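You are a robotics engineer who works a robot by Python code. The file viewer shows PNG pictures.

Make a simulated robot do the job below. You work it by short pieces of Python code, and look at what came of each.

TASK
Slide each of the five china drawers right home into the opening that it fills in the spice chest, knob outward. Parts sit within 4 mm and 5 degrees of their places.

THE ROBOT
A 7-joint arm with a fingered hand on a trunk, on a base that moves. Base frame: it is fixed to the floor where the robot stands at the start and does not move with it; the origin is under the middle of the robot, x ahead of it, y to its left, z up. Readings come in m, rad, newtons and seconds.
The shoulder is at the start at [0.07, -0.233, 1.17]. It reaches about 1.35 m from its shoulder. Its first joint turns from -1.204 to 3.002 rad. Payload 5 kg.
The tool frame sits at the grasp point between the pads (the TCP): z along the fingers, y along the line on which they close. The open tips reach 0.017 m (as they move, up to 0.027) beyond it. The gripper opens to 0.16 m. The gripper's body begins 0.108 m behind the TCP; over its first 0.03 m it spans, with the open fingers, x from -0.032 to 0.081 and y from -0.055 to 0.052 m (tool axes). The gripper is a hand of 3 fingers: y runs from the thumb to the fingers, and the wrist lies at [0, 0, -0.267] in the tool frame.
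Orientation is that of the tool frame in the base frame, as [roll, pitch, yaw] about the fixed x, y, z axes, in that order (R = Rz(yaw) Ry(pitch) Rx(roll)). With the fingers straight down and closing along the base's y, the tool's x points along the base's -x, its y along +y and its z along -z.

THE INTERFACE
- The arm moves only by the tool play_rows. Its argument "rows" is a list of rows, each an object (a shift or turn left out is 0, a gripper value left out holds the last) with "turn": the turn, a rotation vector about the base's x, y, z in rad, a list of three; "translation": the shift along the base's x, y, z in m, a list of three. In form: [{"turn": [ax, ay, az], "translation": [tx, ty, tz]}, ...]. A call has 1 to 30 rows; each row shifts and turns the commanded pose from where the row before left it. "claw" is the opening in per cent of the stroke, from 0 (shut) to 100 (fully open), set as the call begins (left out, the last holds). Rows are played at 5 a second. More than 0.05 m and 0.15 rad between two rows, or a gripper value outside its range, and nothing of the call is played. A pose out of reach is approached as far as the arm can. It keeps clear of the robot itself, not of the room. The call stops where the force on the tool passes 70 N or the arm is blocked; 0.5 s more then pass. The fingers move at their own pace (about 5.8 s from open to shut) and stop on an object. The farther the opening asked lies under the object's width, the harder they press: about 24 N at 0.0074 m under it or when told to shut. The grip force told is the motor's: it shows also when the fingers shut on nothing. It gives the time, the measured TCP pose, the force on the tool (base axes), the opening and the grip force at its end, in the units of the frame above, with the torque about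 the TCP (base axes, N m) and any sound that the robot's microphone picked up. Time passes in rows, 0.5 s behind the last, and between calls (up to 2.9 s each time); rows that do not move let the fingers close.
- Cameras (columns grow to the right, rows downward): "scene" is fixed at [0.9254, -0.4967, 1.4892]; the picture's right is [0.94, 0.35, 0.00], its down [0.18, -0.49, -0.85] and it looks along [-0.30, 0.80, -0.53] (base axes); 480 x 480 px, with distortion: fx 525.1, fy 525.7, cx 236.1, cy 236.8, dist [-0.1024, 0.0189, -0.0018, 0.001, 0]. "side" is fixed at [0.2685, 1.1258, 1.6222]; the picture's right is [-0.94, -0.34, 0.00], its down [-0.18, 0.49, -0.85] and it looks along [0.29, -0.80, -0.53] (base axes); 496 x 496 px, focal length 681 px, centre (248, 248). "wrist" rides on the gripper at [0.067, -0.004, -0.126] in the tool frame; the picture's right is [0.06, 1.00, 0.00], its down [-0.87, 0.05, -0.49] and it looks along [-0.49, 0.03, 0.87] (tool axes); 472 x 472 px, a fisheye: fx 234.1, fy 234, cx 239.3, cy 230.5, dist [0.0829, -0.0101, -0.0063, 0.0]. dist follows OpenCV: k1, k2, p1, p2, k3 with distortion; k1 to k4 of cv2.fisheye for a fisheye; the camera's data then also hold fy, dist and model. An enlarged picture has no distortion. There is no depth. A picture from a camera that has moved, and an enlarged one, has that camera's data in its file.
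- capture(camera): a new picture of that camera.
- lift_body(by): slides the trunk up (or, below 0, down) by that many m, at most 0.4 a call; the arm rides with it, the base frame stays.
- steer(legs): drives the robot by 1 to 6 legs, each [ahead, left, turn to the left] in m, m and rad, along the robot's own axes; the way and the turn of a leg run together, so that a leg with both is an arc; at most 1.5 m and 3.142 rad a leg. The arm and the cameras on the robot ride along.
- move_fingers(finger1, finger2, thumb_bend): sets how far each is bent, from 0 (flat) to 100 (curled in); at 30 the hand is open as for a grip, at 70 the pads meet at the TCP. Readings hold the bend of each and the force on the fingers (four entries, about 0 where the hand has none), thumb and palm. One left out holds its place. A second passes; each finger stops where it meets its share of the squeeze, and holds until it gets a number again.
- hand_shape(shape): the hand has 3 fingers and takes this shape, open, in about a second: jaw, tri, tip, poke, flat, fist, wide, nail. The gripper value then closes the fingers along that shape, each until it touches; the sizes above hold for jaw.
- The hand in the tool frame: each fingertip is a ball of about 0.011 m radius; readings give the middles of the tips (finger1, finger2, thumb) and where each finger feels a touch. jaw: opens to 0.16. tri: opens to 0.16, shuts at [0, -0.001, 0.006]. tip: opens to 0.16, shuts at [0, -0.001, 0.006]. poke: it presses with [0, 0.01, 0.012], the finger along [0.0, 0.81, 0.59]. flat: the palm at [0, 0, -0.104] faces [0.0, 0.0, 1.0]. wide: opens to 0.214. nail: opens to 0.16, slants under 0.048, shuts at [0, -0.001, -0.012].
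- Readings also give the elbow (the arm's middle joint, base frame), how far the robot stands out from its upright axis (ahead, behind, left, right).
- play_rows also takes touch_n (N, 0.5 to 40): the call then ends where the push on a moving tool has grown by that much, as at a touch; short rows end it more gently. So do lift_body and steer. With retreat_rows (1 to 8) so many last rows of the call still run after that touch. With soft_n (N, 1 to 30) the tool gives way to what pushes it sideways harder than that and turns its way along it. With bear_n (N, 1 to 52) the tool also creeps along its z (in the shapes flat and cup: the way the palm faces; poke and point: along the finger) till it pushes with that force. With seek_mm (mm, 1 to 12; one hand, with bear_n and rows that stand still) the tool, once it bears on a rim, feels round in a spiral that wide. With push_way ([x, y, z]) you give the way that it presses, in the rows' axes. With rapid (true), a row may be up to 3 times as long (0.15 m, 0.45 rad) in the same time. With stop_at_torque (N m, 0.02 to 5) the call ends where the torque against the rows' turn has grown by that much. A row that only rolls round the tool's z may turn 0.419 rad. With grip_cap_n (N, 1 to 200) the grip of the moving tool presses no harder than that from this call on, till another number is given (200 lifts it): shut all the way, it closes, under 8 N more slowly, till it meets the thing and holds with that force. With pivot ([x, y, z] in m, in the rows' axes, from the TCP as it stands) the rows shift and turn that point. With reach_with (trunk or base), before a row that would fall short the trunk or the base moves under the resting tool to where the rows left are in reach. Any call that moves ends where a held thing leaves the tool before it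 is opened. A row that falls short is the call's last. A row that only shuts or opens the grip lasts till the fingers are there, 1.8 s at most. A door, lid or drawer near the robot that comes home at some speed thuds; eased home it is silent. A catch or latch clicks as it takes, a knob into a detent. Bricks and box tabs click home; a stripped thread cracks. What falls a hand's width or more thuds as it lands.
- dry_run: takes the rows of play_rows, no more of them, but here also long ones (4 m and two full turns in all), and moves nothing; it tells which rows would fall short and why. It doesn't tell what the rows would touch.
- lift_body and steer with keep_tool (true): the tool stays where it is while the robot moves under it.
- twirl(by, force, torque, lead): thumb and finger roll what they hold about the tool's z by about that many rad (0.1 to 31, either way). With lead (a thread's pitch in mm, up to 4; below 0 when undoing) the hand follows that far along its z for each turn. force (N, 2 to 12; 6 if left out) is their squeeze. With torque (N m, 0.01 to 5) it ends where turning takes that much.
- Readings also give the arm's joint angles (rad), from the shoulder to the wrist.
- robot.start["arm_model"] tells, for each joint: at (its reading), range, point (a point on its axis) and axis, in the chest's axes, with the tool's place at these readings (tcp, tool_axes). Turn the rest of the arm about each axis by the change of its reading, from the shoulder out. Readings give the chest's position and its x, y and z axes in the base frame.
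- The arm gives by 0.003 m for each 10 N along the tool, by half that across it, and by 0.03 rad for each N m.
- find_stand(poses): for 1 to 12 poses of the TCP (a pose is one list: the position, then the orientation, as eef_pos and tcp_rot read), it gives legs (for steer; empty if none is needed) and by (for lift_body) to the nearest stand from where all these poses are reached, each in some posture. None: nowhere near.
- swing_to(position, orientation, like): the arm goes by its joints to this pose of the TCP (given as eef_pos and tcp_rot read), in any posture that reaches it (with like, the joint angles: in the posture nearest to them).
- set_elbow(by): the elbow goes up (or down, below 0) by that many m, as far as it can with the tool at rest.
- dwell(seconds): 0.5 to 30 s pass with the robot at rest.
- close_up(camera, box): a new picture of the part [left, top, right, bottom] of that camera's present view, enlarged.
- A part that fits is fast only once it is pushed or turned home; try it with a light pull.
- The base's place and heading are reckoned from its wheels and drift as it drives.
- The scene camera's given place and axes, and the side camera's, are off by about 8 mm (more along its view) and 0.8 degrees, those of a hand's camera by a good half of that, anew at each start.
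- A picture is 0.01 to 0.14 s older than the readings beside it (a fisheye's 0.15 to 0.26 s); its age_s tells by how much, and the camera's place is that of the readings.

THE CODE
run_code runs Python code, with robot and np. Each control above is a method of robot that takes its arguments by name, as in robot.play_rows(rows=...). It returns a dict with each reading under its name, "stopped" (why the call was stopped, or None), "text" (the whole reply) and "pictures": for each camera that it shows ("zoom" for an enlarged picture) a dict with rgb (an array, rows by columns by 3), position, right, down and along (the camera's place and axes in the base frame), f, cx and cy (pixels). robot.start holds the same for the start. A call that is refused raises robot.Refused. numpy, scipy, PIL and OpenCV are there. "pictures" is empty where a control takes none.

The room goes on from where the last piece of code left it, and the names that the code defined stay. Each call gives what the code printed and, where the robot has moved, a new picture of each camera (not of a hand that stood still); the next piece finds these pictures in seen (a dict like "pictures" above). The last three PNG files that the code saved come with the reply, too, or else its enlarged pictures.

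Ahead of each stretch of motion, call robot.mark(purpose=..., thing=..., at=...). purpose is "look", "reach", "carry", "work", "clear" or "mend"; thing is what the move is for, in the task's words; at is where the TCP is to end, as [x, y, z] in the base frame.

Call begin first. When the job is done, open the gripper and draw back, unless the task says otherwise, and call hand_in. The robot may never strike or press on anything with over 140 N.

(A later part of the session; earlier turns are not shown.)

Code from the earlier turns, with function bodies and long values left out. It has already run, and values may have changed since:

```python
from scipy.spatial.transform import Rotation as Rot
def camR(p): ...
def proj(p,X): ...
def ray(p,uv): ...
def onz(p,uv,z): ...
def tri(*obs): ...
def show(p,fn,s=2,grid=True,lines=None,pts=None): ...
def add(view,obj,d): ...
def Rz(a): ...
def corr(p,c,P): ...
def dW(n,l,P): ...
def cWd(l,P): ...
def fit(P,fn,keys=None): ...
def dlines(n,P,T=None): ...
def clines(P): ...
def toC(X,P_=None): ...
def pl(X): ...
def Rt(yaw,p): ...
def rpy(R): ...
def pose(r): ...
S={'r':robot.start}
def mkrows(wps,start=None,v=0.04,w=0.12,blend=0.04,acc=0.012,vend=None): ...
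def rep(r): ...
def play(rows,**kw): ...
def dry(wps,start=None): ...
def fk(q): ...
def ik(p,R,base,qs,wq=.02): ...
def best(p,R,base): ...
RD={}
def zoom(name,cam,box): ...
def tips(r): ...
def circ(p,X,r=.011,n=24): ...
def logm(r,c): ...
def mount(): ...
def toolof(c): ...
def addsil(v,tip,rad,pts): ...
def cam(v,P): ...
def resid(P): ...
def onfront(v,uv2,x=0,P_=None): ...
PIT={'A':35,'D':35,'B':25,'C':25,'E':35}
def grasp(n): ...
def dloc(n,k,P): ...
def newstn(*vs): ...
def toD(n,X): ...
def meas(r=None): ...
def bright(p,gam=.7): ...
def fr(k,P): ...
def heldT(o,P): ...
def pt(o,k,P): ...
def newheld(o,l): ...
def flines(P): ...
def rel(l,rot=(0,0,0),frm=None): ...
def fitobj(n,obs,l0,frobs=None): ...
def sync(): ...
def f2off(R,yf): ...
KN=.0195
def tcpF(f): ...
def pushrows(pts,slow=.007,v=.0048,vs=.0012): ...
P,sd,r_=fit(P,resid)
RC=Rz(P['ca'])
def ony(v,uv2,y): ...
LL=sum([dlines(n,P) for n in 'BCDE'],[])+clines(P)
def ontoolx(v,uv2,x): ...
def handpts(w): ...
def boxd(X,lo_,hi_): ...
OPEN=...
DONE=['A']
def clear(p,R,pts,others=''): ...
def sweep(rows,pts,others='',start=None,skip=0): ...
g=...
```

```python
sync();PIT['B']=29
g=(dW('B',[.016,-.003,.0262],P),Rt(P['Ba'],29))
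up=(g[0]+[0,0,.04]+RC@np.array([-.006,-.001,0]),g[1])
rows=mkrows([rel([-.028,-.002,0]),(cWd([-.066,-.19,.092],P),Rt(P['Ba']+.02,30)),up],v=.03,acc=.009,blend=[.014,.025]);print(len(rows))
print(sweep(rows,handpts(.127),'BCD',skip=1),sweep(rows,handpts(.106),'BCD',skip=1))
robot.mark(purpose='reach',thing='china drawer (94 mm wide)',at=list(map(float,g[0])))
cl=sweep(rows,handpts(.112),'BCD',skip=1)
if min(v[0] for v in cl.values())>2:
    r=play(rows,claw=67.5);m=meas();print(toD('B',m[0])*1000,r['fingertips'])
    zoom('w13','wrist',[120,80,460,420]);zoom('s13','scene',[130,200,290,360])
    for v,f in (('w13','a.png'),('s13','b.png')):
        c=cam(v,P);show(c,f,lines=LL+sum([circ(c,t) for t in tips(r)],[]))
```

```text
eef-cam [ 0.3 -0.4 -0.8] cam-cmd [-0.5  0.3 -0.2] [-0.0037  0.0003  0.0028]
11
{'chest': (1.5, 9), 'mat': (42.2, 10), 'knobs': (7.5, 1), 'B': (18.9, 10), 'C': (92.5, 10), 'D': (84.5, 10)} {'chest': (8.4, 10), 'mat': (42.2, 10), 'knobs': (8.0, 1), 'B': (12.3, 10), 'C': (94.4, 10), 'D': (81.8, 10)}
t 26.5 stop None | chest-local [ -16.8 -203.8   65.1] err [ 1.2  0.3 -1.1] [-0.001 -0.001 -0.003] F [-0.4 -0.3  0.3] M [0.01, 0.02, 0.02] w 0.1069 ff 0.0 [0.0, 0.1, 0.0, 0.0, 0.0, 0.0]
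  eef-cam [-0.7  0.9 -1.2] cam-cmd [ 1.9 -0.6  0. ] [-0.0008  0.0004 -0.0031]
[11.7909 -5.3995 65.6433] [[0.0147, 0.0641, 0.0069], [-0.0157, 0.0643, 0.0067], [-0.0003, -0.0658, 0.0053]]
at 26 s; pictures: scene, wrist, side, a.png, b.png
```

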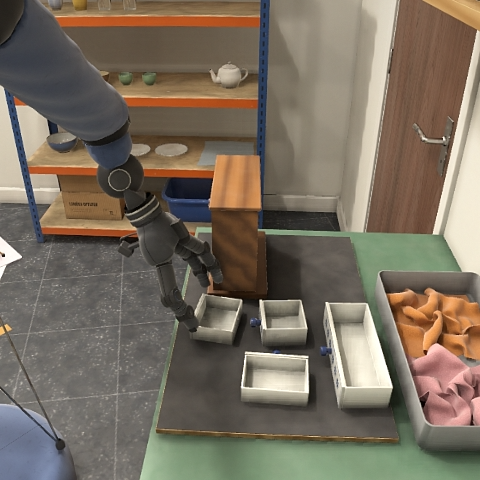

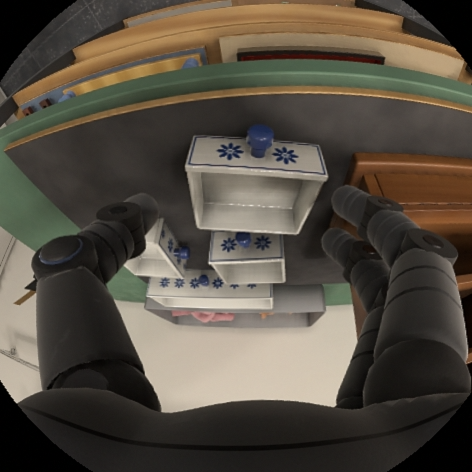

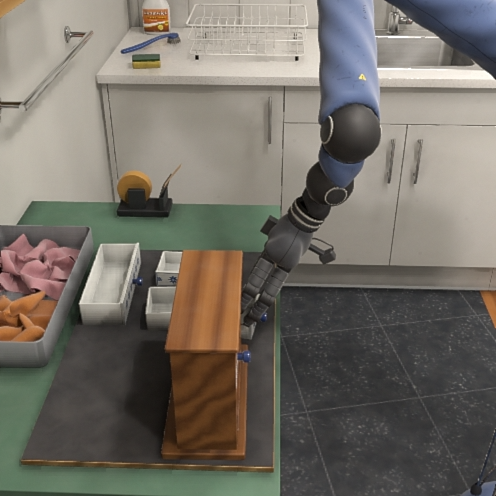

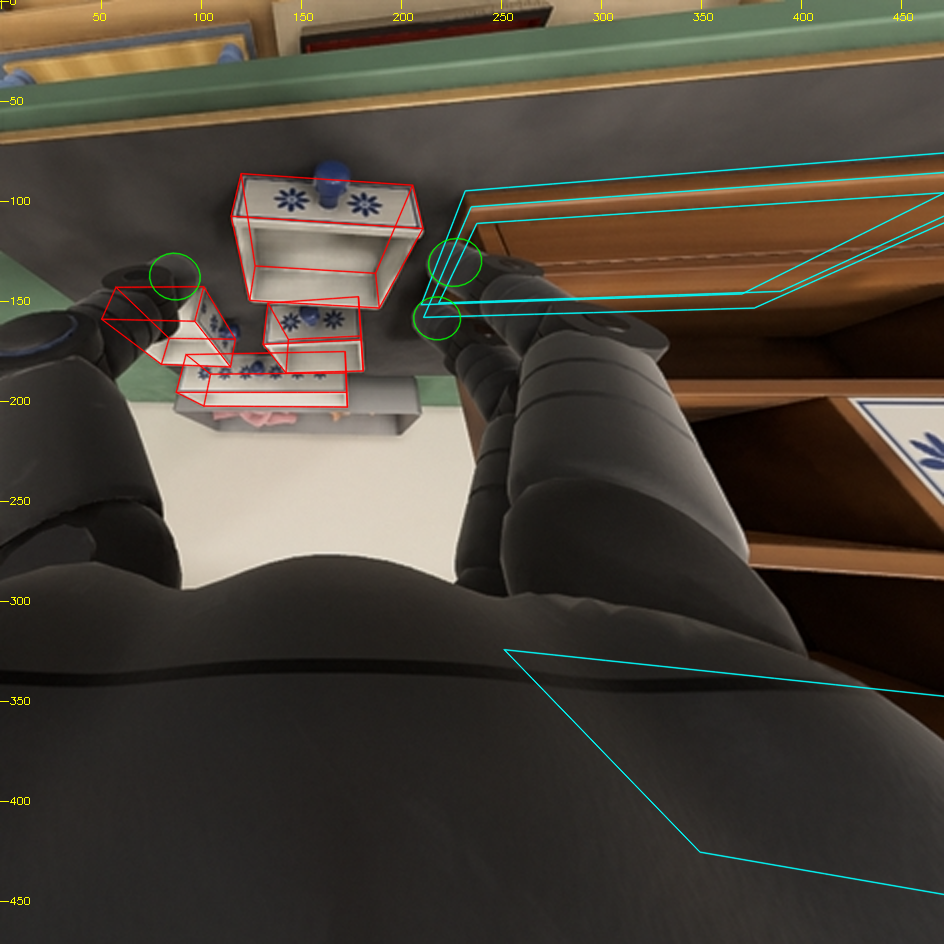

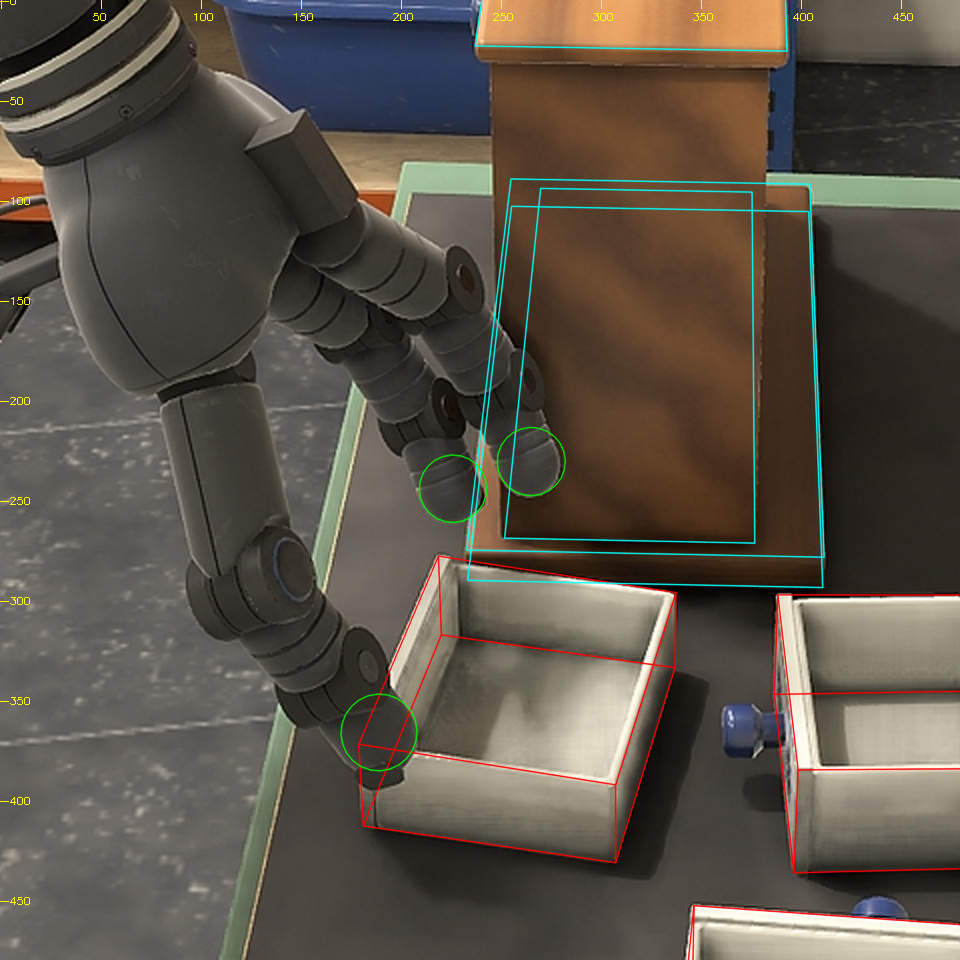

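```python
S['cmd']=(m[0],S['cmd'][1])
g=(dW('B',[.016,-.003,.0263],P),Rt(P['Ba']+.003,29))
rows=mkrows([(dW('B',[.014,-.003,.052],P),g[1]),g],acc=.008,blend=.005)
r=play(rows,touch_n=3.5)
if not r['stopped']:
    r=play([{}]*3,claw=46,grip_cap_n=15);print(r.get('touch'),r['fingertips'])
    m=meas();print(toD('B',m[0])*1000)
zoom('w14','wrist',[130,110,380,360]);zoom('s14','scene',[160,260,260,360])
for v,f in (('w14','a.png'),('s14','b.png')):
    c=cam(v,P);show(c,f,lines=LL+sum([circ(c,t) for t in tips(r)],[]))
```

```text
t 28.6 stop None | chest-local [ -13.8 -201.2   26.3] err [-2.1  1.  -0. ] [-0.001 -0.001 -0.006] F [-0.4 -0.1  0.5] M [-0.02, 0.02, 0.01] w 0.107 ff 0.0 [0.1, 0.0, 0.0, 0.0, 0.0, 0.0]
t 29.9 stop None | chest-local [ -13.7 -201.1   26.1] err [-2.   1.1 -0.2] [ 0.001 -0.003 -0.003] F [ 0.2  1.  -0.3] M [-0.02, 0.0, 0.03] w 0.0894 ff 15.4 [7.2, 7.4, 0.1, 0.1, 14.1, 0.0]
[[0.015, 0.0458, 0.0076], [-0.0149, 0.047, 0.006], [0.0003, -0.0489, 0.0057]] [[0.0142, 0.0549, 0.0063], [-0.0156, 0.0555, 0.0057], [0.0002, -0.0566, 0.0056]]
  eef-cam [-1.4  1.2  0.7] cam-cmd [-0.7 -0.1 -0.9] [-0.002  -0.0002 -0.0035]
[14.7263 -2.3091 25.7232]
at 30 s; pictures: scene, wrist, side, a.png, b.png
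```

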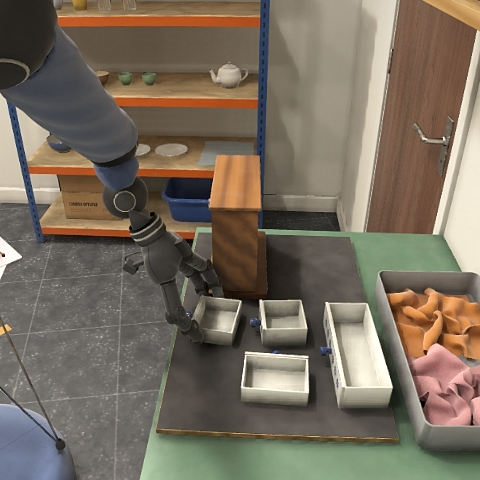

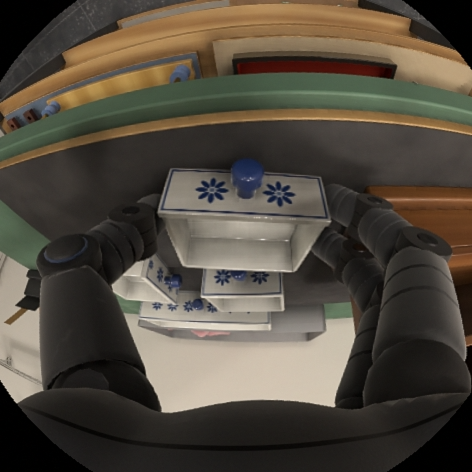

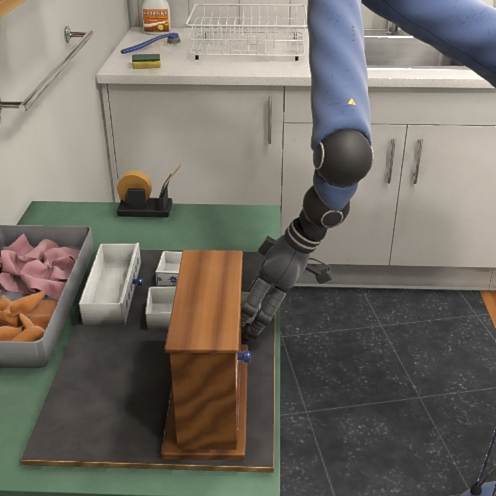

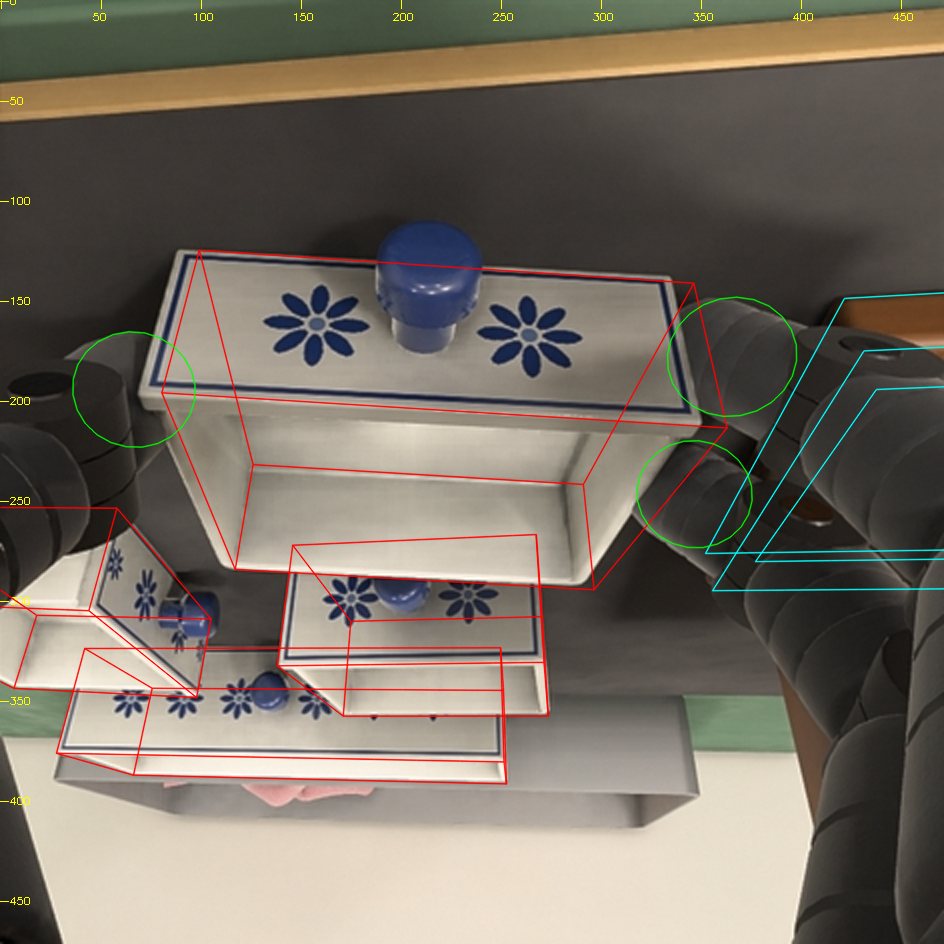

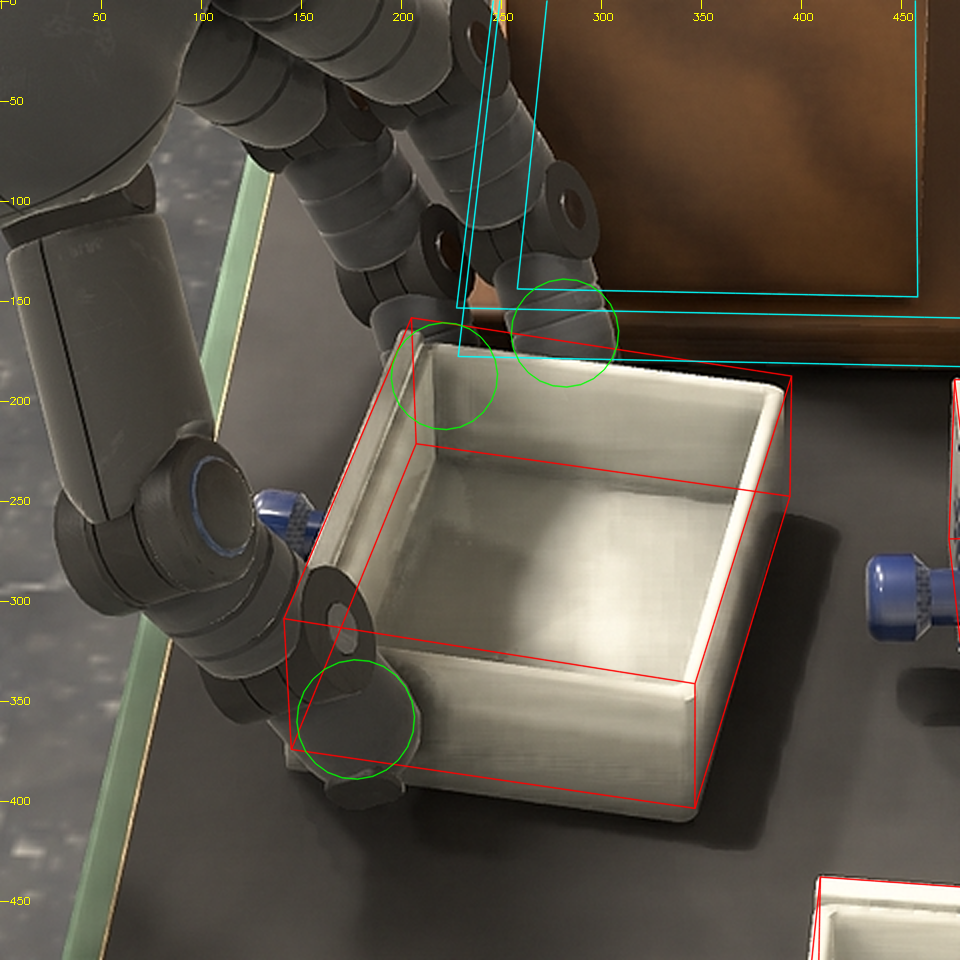

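```python
def drawerpts(n,gl,p):
    R=Rt(0,p);X=np.array([[x,y,z] for x in np.linspace(0,P['L'],6) for y in np.linspace(-P[n+'w']/2,P[n+'w']/2,11) for z in np.linspace(0,P[n+'h'],3)])
    return (X-gl)@R
sync();gl=np.array([.0155,.001,.026]);RI=Rt(P['ca']-.004,29);p0,R0=S['cmd']
o=np.array([-.104,OPEN['B'][0],OPEN['B'][1]+.0025]);t=o+gl
rows=mkrows([(p0+RC@[-.006,-.002,.035],R0),(cWd([-.10,-.205,.12],P),RI),(cWd([-.10,t[1]-.045,t[2]],P),RI),(cWd(t,P),RI)],v=.035,acc=.009,blend=[.018,.035,.03]);print(len(rows))
pts=np.vstack([handpts(.09),drawerpts('B',gl,29)]);cl=sweep(rows,pts,'CDE',skip=1);print(cl)
print('in',{k:round(v*1000,1) for k,v in clear(cWd([-.029,t[1],t[2]],P),RI,handpts(.103)).items()})
robot.mark(purpose='carry',thing='china drawer (94 mm wide)',at=list(map(float,cWd([-.029,t[1],t[2]],P))))
if min(v[0] for v in cl.values())>4:
    r=play(rows);m=meas();print(toC(m[0])*1000)
    zoom('w15','wrist',[140,130,360,350]);zoom('s15','scene',[145,130,245,230]);zoom('d15','side',[230,290,330,390])
    for v,f in (('w15','a.png'),('s15','b.png'),('d15','c.png')): show(cam(v,P),f)
```

```text
eef-cam [-1.3  1.1  0.7] cam-cmd [-0.7 -0.  -0.9] [-0.0018 -0.0003 -0.0034]
16
{'chest': (5.3, 1), 'mat': (8.9, 1), 'knobs': (21.9, 11), 'C': (55.2, 1), 'D': (24.6, 1), 'E': (156.9, 1)}
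in {'chest': np.float64(1.4), 'mat': np.float64(162.3), 'knobs': np.float64(48.3)}
t 33.6 stop None | chest-local [-87.8  56.2 188.5] err [ 1.2 -1.5  2.1] [-0.003  0.002 -0.003] F [ 0.6 -0.  -2.5] M [-0.02, 0.0, 0.0] w 0.0892 ff 15.2 [7.2, 7.2, 0.1, 0.0, 14.4, 0.0]
  eef-cam [ 0.2 -0.5  0.8] cam-cmd [ 1.1 -1.   1.4] [-0.0015  0.0016 -0.0006]
[-87.7888  56.4977 188.09  ]
at 34 s; pictures: scene, wrist, side, a.png, b.png, c.png
```

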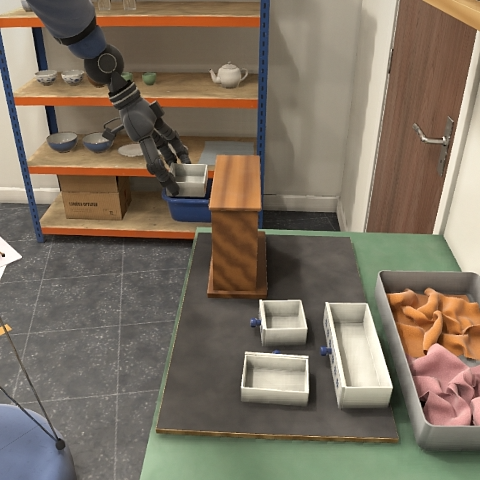

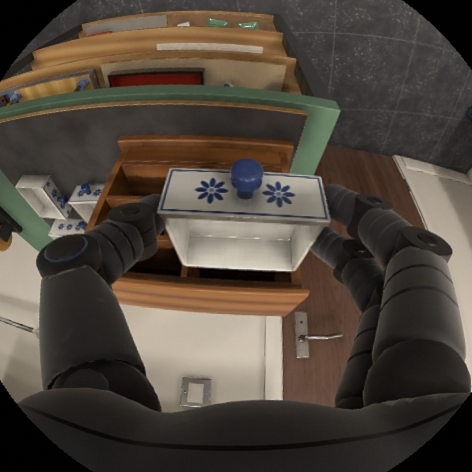

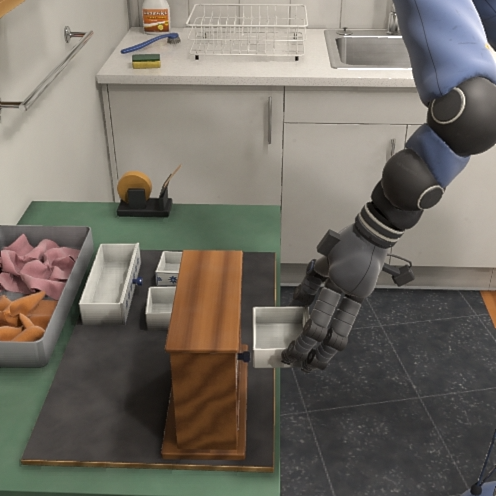

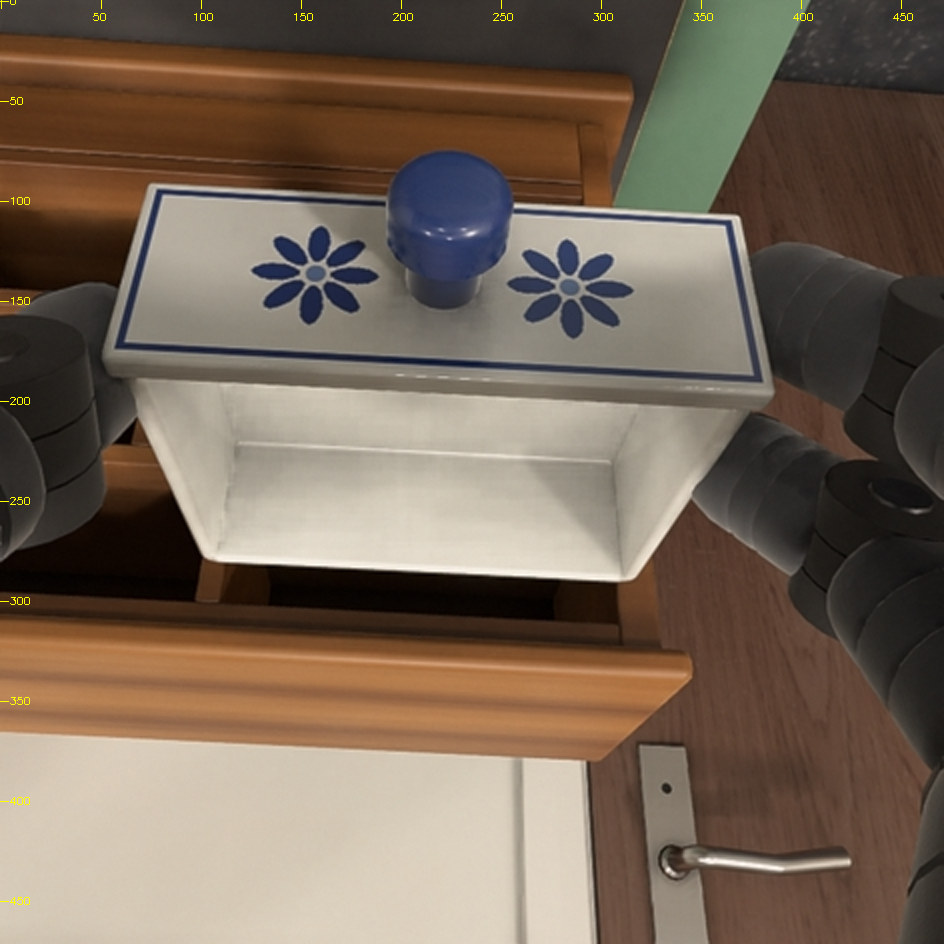

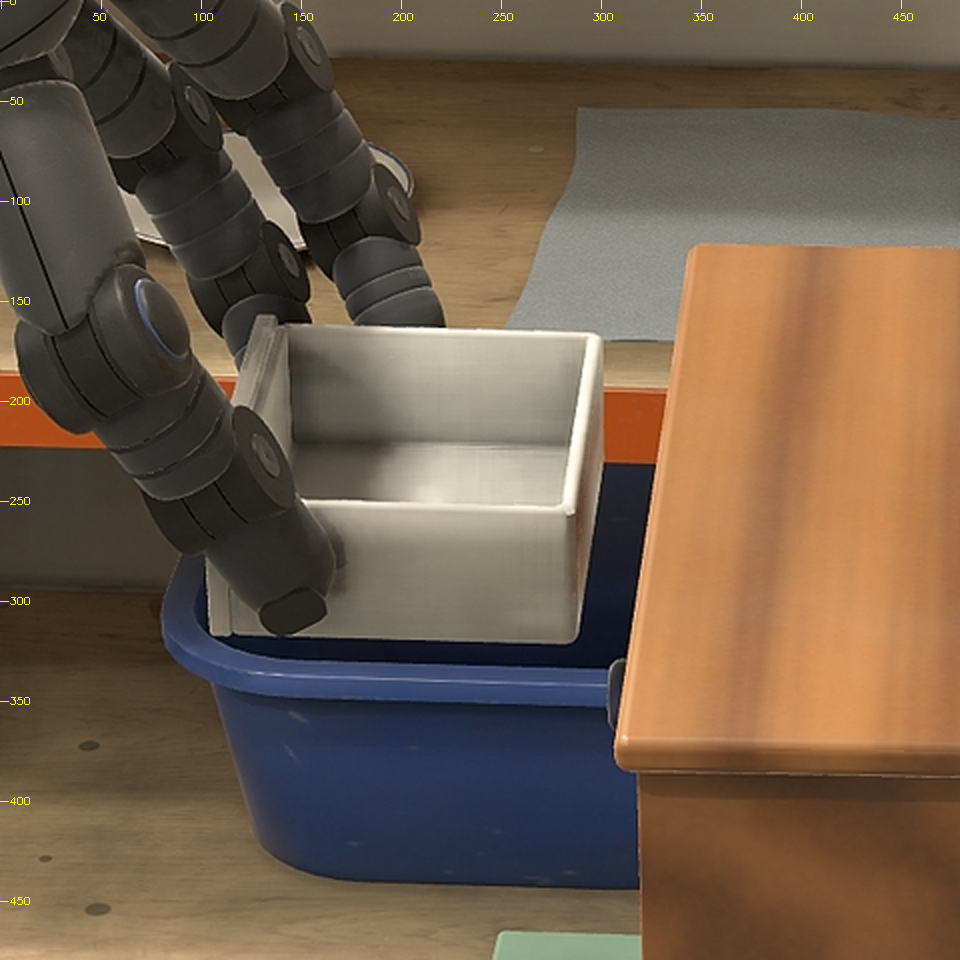

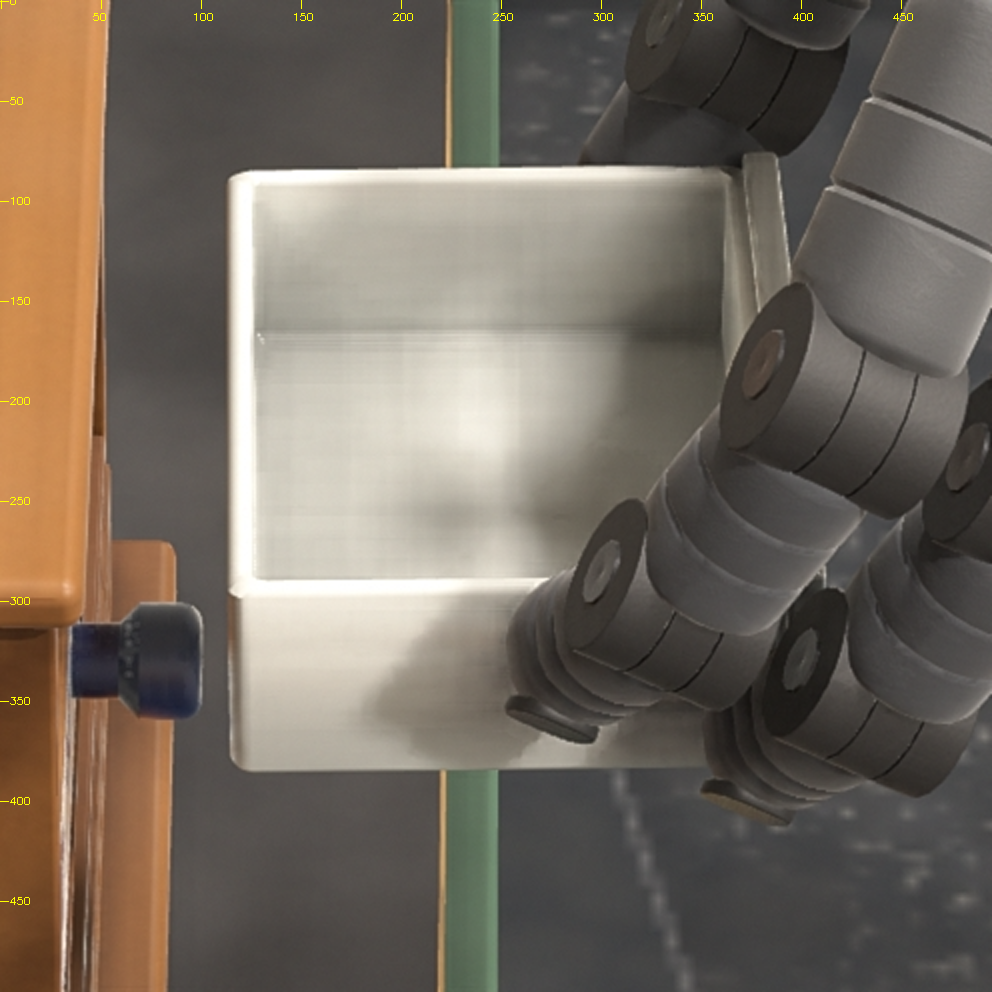

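```python
l,Q=fitobj('B',{'w15':{'F-b':(149,183),'F+b':(739,215),'F-t':(102,356),'F+t':(774,390),'K-t':(205,560),'K+t':(633,582)},
 's15':{'F+t':(258,315),'K+t':(603,334),'K-t':(576,514),'K-b':(577,643),'F-b':(209,635)},
 'd15':{'K-t':(228,171),'K+t':(227,597),'K+b':(233,772),'F-t':(778,153)}},[-.103,.056,.16],
 {'w15':{('t-','c3'):(195,601),('t+','c3'):(221,602),('+','c3'):(620,624),('+','f1'):(583,200)}})
print((l+Q@[P['L'],0,0])*1000,OPEN['B'])
```

```text
B pos [-103.2   55.2  161.9] rot [-0.0035  0.0205  0.0083] sd [0.1 0.2 0.2] [0.0025 0.0026 0.0018] rms 0.93 max 2.1 cam [-0.2  0.1  0.2]
[-23.952   55.8792 160.2369] (np.float64(0.05701477713504356), np.float64(0.15782831661563454))
at 34 s; pictures: none, as the robot has not moved
```

```python
def tcp_for(l,Q,lt,m,Qt=np.eye(3)):
    """TCP pose (command space) that puts the held drawer, now at (l,Q), at (lt,Qt)"""
    D=Qt@Q.T; tl=toC(m[0]); new=np.array(lt)+D@(tl-l)
    return S['cmd'][0]+RC@(new-tl),RC@D@RC.T@S['cmd'][1]
def insert(n,l,Q,m,xend,zoff=.0022):
    y,z=OPEN[n]
    w=[tcp_for(l,Q,[max(l[0]+.008,-.091),y,z+zoff],m),tcp_for(l,Q,[xend-.009,y,z+zoff],m),tcp_for(l,Q,[xend,y,z+.0006],m)]
    rows=mkrows(w,v=.0049,w=.05,acc=.003,blend=.004)
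    return play(rows,touch_n=3.5)
ext=f2off(RI,.06)[0]+.011; xend=l[0]+(-.0022-ext-toC(m[0])[0]);print(ext,xend)
r=insert('B',l,Q,m,xend);m=meas();print(toC(m[0])*1000,r.get('touch'))
F=RC.T@np.array(r['force'])
if not r['stopped'] and abs(F[0])<2.2:
    robot.mark(purpose='clear',thing='china drawer (94 mm wide)',at=list(map(float,m[0])))
    r=play([{}],claw=64);m=meas();print(toC(m[0])*1000,r['fingertips'])
zoom('w16','wrist',[130,120,370,360]);zoom('s16','scene',[155,130,255,230]);zoom('d16','side',[220,290,320,390])
for v,f in (('w16','a.png'),('s16','b.png'),('d16','c.png')): show(cam(v,P),f,lines=flines(P) if v[0]=='w' else None)
```

```text
0.02741346618604617 -0.04501411015449293
t 36.7 stop None | chest-local [-30.5  58.8 184.8] err [ 0.6 -0.6  1.6] [-0.003 -0.    -0.005] F [-0.7 -0.4 -0.6] M [-0.03, 0.03, -0.04] w 0.0892 ff 14.9 [7.2, 7.5, 0.0, 0.0, 14.4, 0.0]
  eef-cam [-0.5  1.5  0. ] cam-cmd [ 1.  -2.2  1.5] [-0.0022  0.0008 -0.0022]
[-30.5316  58.0172 184.762 ] [[0.0145, 0.0461, 0.0055], [-0.0144, 0.0469, 0.0061], [0.0001, -0.0482, 0.005]]
t 37.9 stop None | chest-local [-30.4  59.  184.8] err [ 0.6 -0.4  1.6] [-0.002  0.    -0.004] F [0.5 0.6 0.1] M [0.04, 0.01, 0.01] w 0.1007 ff 0.1 [0.0, 0.1, 0.1, 0.0, 0.1, 0.0]
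  eef-cam [-0.4  1.5  0. ] cam-cmd [ 1.  -1.9  1.5] [-0.0003  0.0006 -0.0017]
[-30.4703  58.2462 184.7621] [[0.0155, 0.0623, 0.0057], [-0.0149, 0.0612, 0.0064], [0.0009, -0.063, 0.005]]
at 38 s; pictures: scene, wrist, side, a.png, b.png, c.png
```

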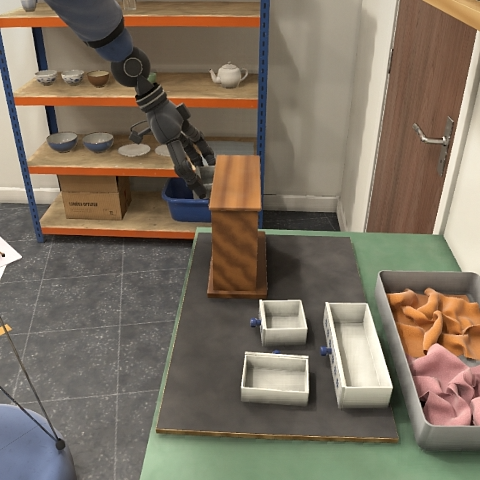

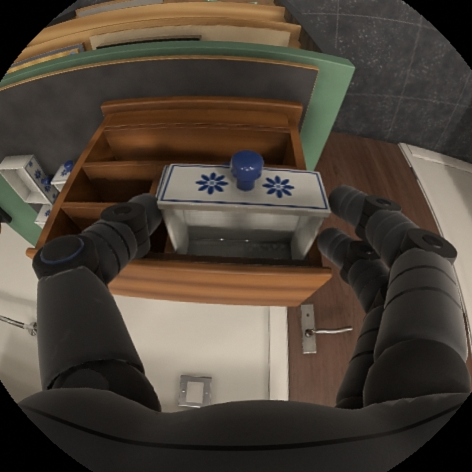

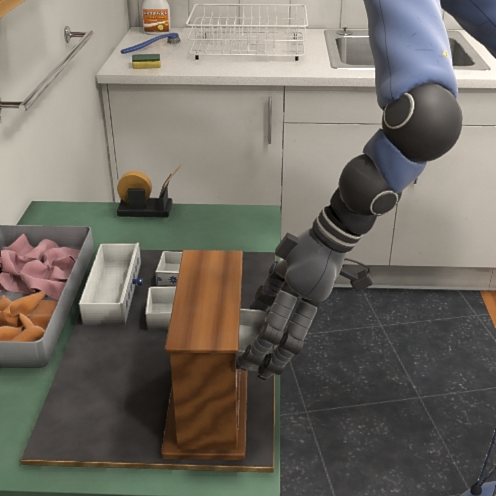

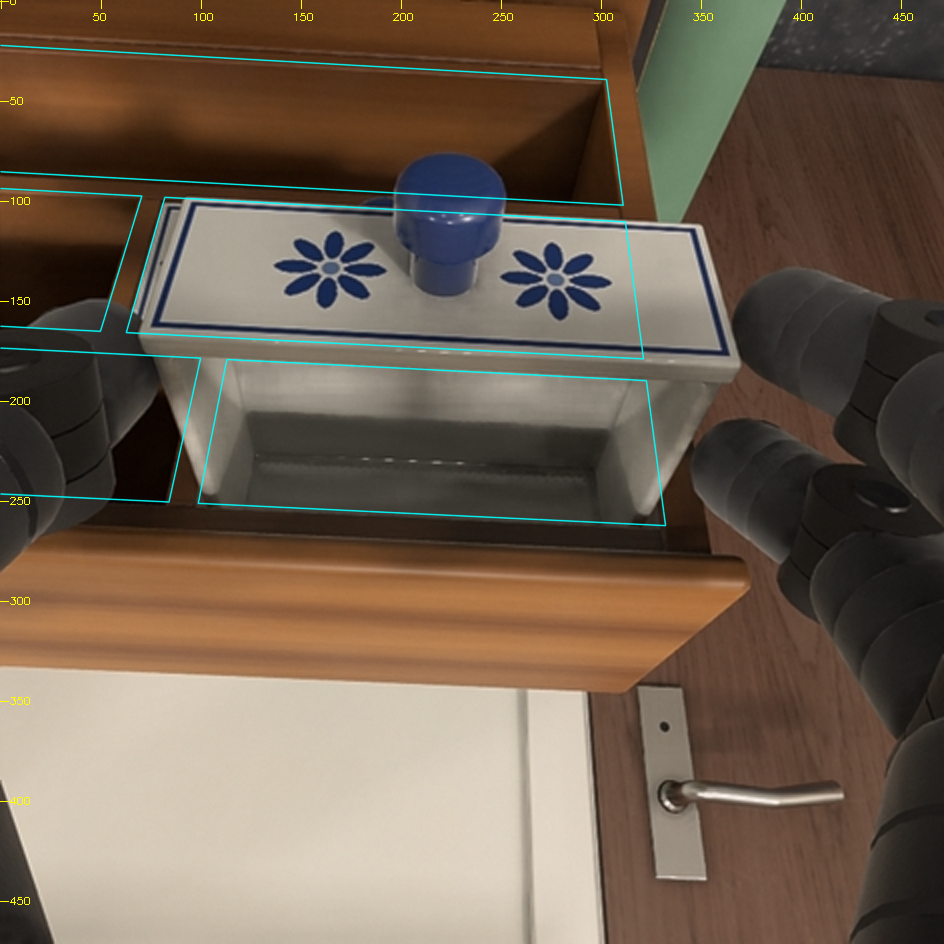

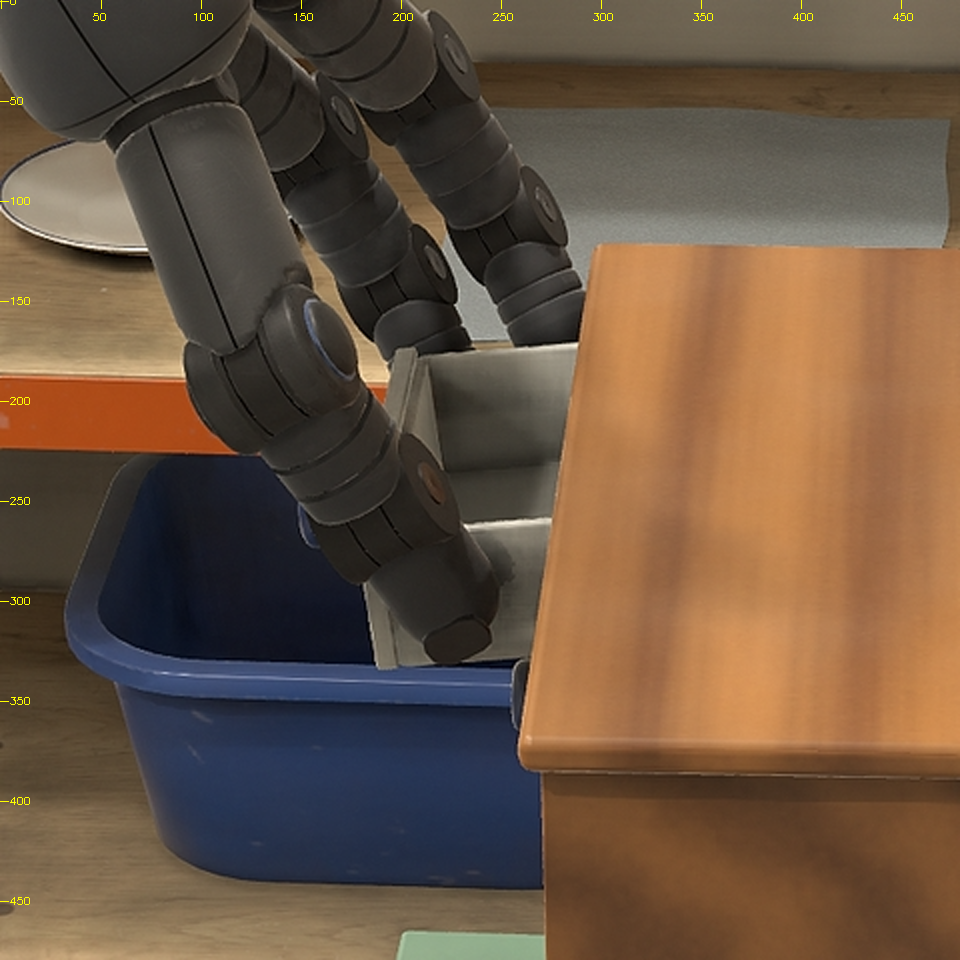

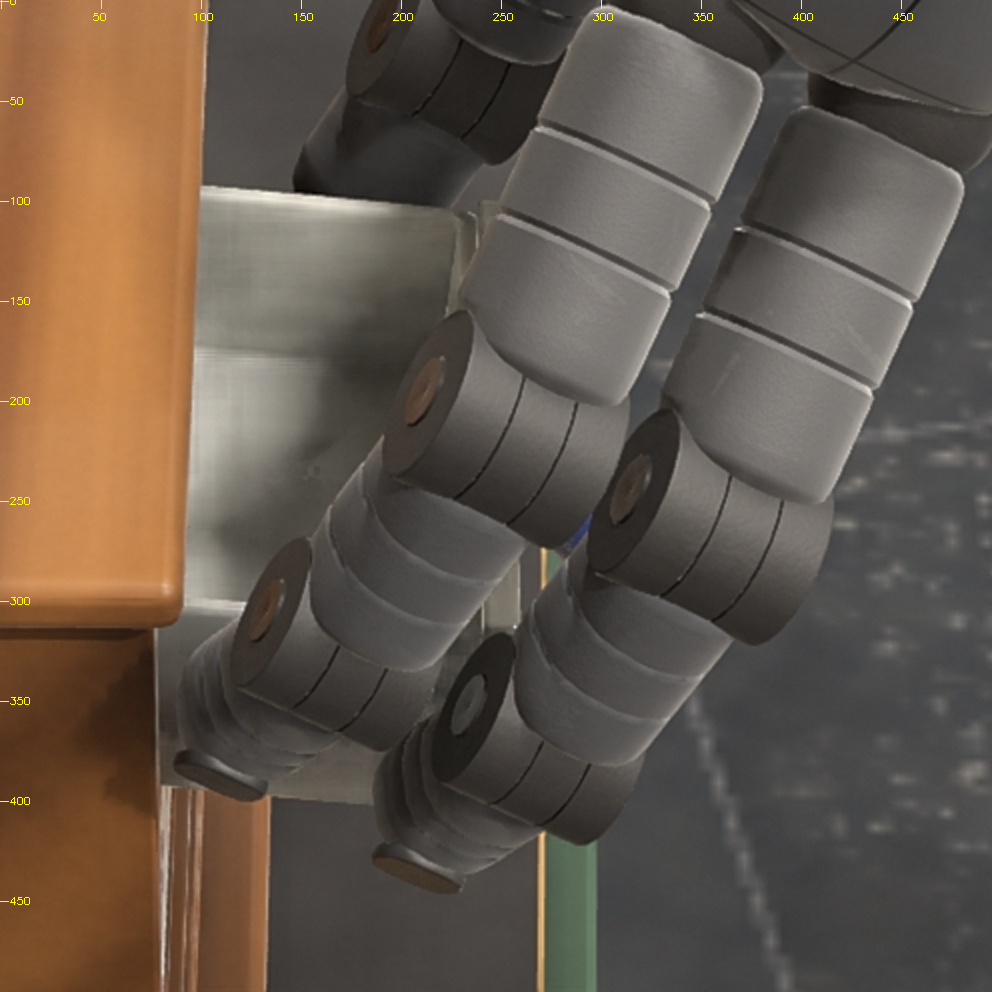

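```python
l,Q=fitobj('B',{'w16':{'F-b':(185,198),'F+b':(704,225),'F-t':(138,332),'F+t':(740,363)},'s16':{'F+t':(397,349),'F-b':(378,669)}},[-.045,.057,.154],
  {'w16':{('+','f1'):(607,81),('m+','f2'):(166,201),('+','c3'):(664,527)}})
def pushplan(n,l,Q,yf):
    m=sync();R=S['cmd'][1];off=f2off(R,yf);kn=l+Q@[-KN,0,P[n+'h']/2]
    T=lambda f:(cWd(np.array(f)-off,P),R)
    cur=toC(m[0])+off;pre=kn+[-.011-.005,0,-.001]
    rows=mkrows([T([kn[0]-.0125,cur[1],cur[2]-.008]),T([pre[0]-.005,pre[1]+.028,pre[2]+.002]),T(pre)],v=.025,acc=.009,blend=[.018,.02])
    return rows,off,kn,pre,T(pre)[0]
def pushhome(n,name,l,Q,yf,extra=.003):
    rows,off,kn,pre,at=pushplan(n,l,Q,yf);print('knob',kn*1000)
    robot.mark(purpose='reach',thing='knob of the '+name,at=list(map(float,at)))
    r=play(rows);m=meas();f=toC(m[0])+off;print(f*1000,pre*1000)
    if r['stopped'] or np.linalg.norm(f-pre)>.004: return r
    yc=OPEN[n][0];zc=OPEN[n][1]+P[n+'h']/2-.0005
    pts=np.array([[kn[0]-.011,kn[1],kn[2]-.001],[kn[0]-.011+.014,yc,zc],[-KN-.011+extra,yc,zc]])-f
    robot.mark(purpose='work',thing=name,at=list(map(float,m[0]+RC@pts[-1])))
    r=play(pushrows(pts)+[{},{}],touch_n=4);m=meas();print((toC(m[0])+off)*1000,r.get('mean force'),r.get('touch'),r.get('sound'))
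    return r
r=pushhome('B','china drawer (94 mm wide)',l,Q,.0617)
zoom('w17','wrist',[190,150,390,350]);zoom('d17','side',[210,300,300,390]);zoom('s17','scene',[170,240,400,470])
LL=sum([dlines(n,P) for n in 'CDE'],[])+clines(P)
show(cam('w17',P),'a.png',lines=flines(P));show(cam('d17',P),'b.png',lines=clines(P));show(cam('s17',P),'c.png',lines=LL)
```

```text
B pos [-45.9  55.8 154.2] rot [ 0.0059 -0.097   0.0038] sd [0.3 0.3 0.2] [0.0044 0.0097 0.0048] rms 0.41 max 0.9 cam [-0.7 -0.1 -0.1]
  eef-cam [-0.4  1.4  0. ] cam-cmd [ 1.  -1.8  1.5] [-0.0004  0.0005 -0.0018]
knob [-66.8729  55.6127 168.7971]
t 39.8 stop None | chest-local [-100.    -5.7  165.7] err [-0.3  0.1  0.2] [ 0.001  0.002 -0.002] F [-0.3  0.2  0.1] M [0.02, 0.0, -0.02] w 0.1007 ff 0.0 [0.0, 0.1, 0.1, 0.0, 0.0, 0.0]
  eef-cam [-0.5 -0.1  0.8] cam-cmd [ 0.2  0.2 -0.6] [-0.0009 -0.0006 -0.0019]
[-82.87    55.7845 167.6021] [-82.8729  55.6127 167.7971]
t 44.0 stop None | chest-local [-45.5  -3.7 172.4] err [-1.3  0.5  0.6] [-0.002  0.     0.004] F [-3.5 -2.1  0.3] M [-0.01, 0.0, 0.17] w 0.1019 ff 0.1 [0.0, 3.5, 0.0, 0.0, 0.0, 0.0]
  eef-cam [0.7 0.6 0.2] cam-cmd [-2.  -0.1  0.5] [-0.0018  0.0008  0.0032]
[-29.0243  57.588  174.6038] [-2.97, -2.28, -0.37] [None, [-0.0228, 0.0605, 0.0112], None] None
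at 44 s; pictures: scene, wrist, side, a.png, b.png, c.png
```

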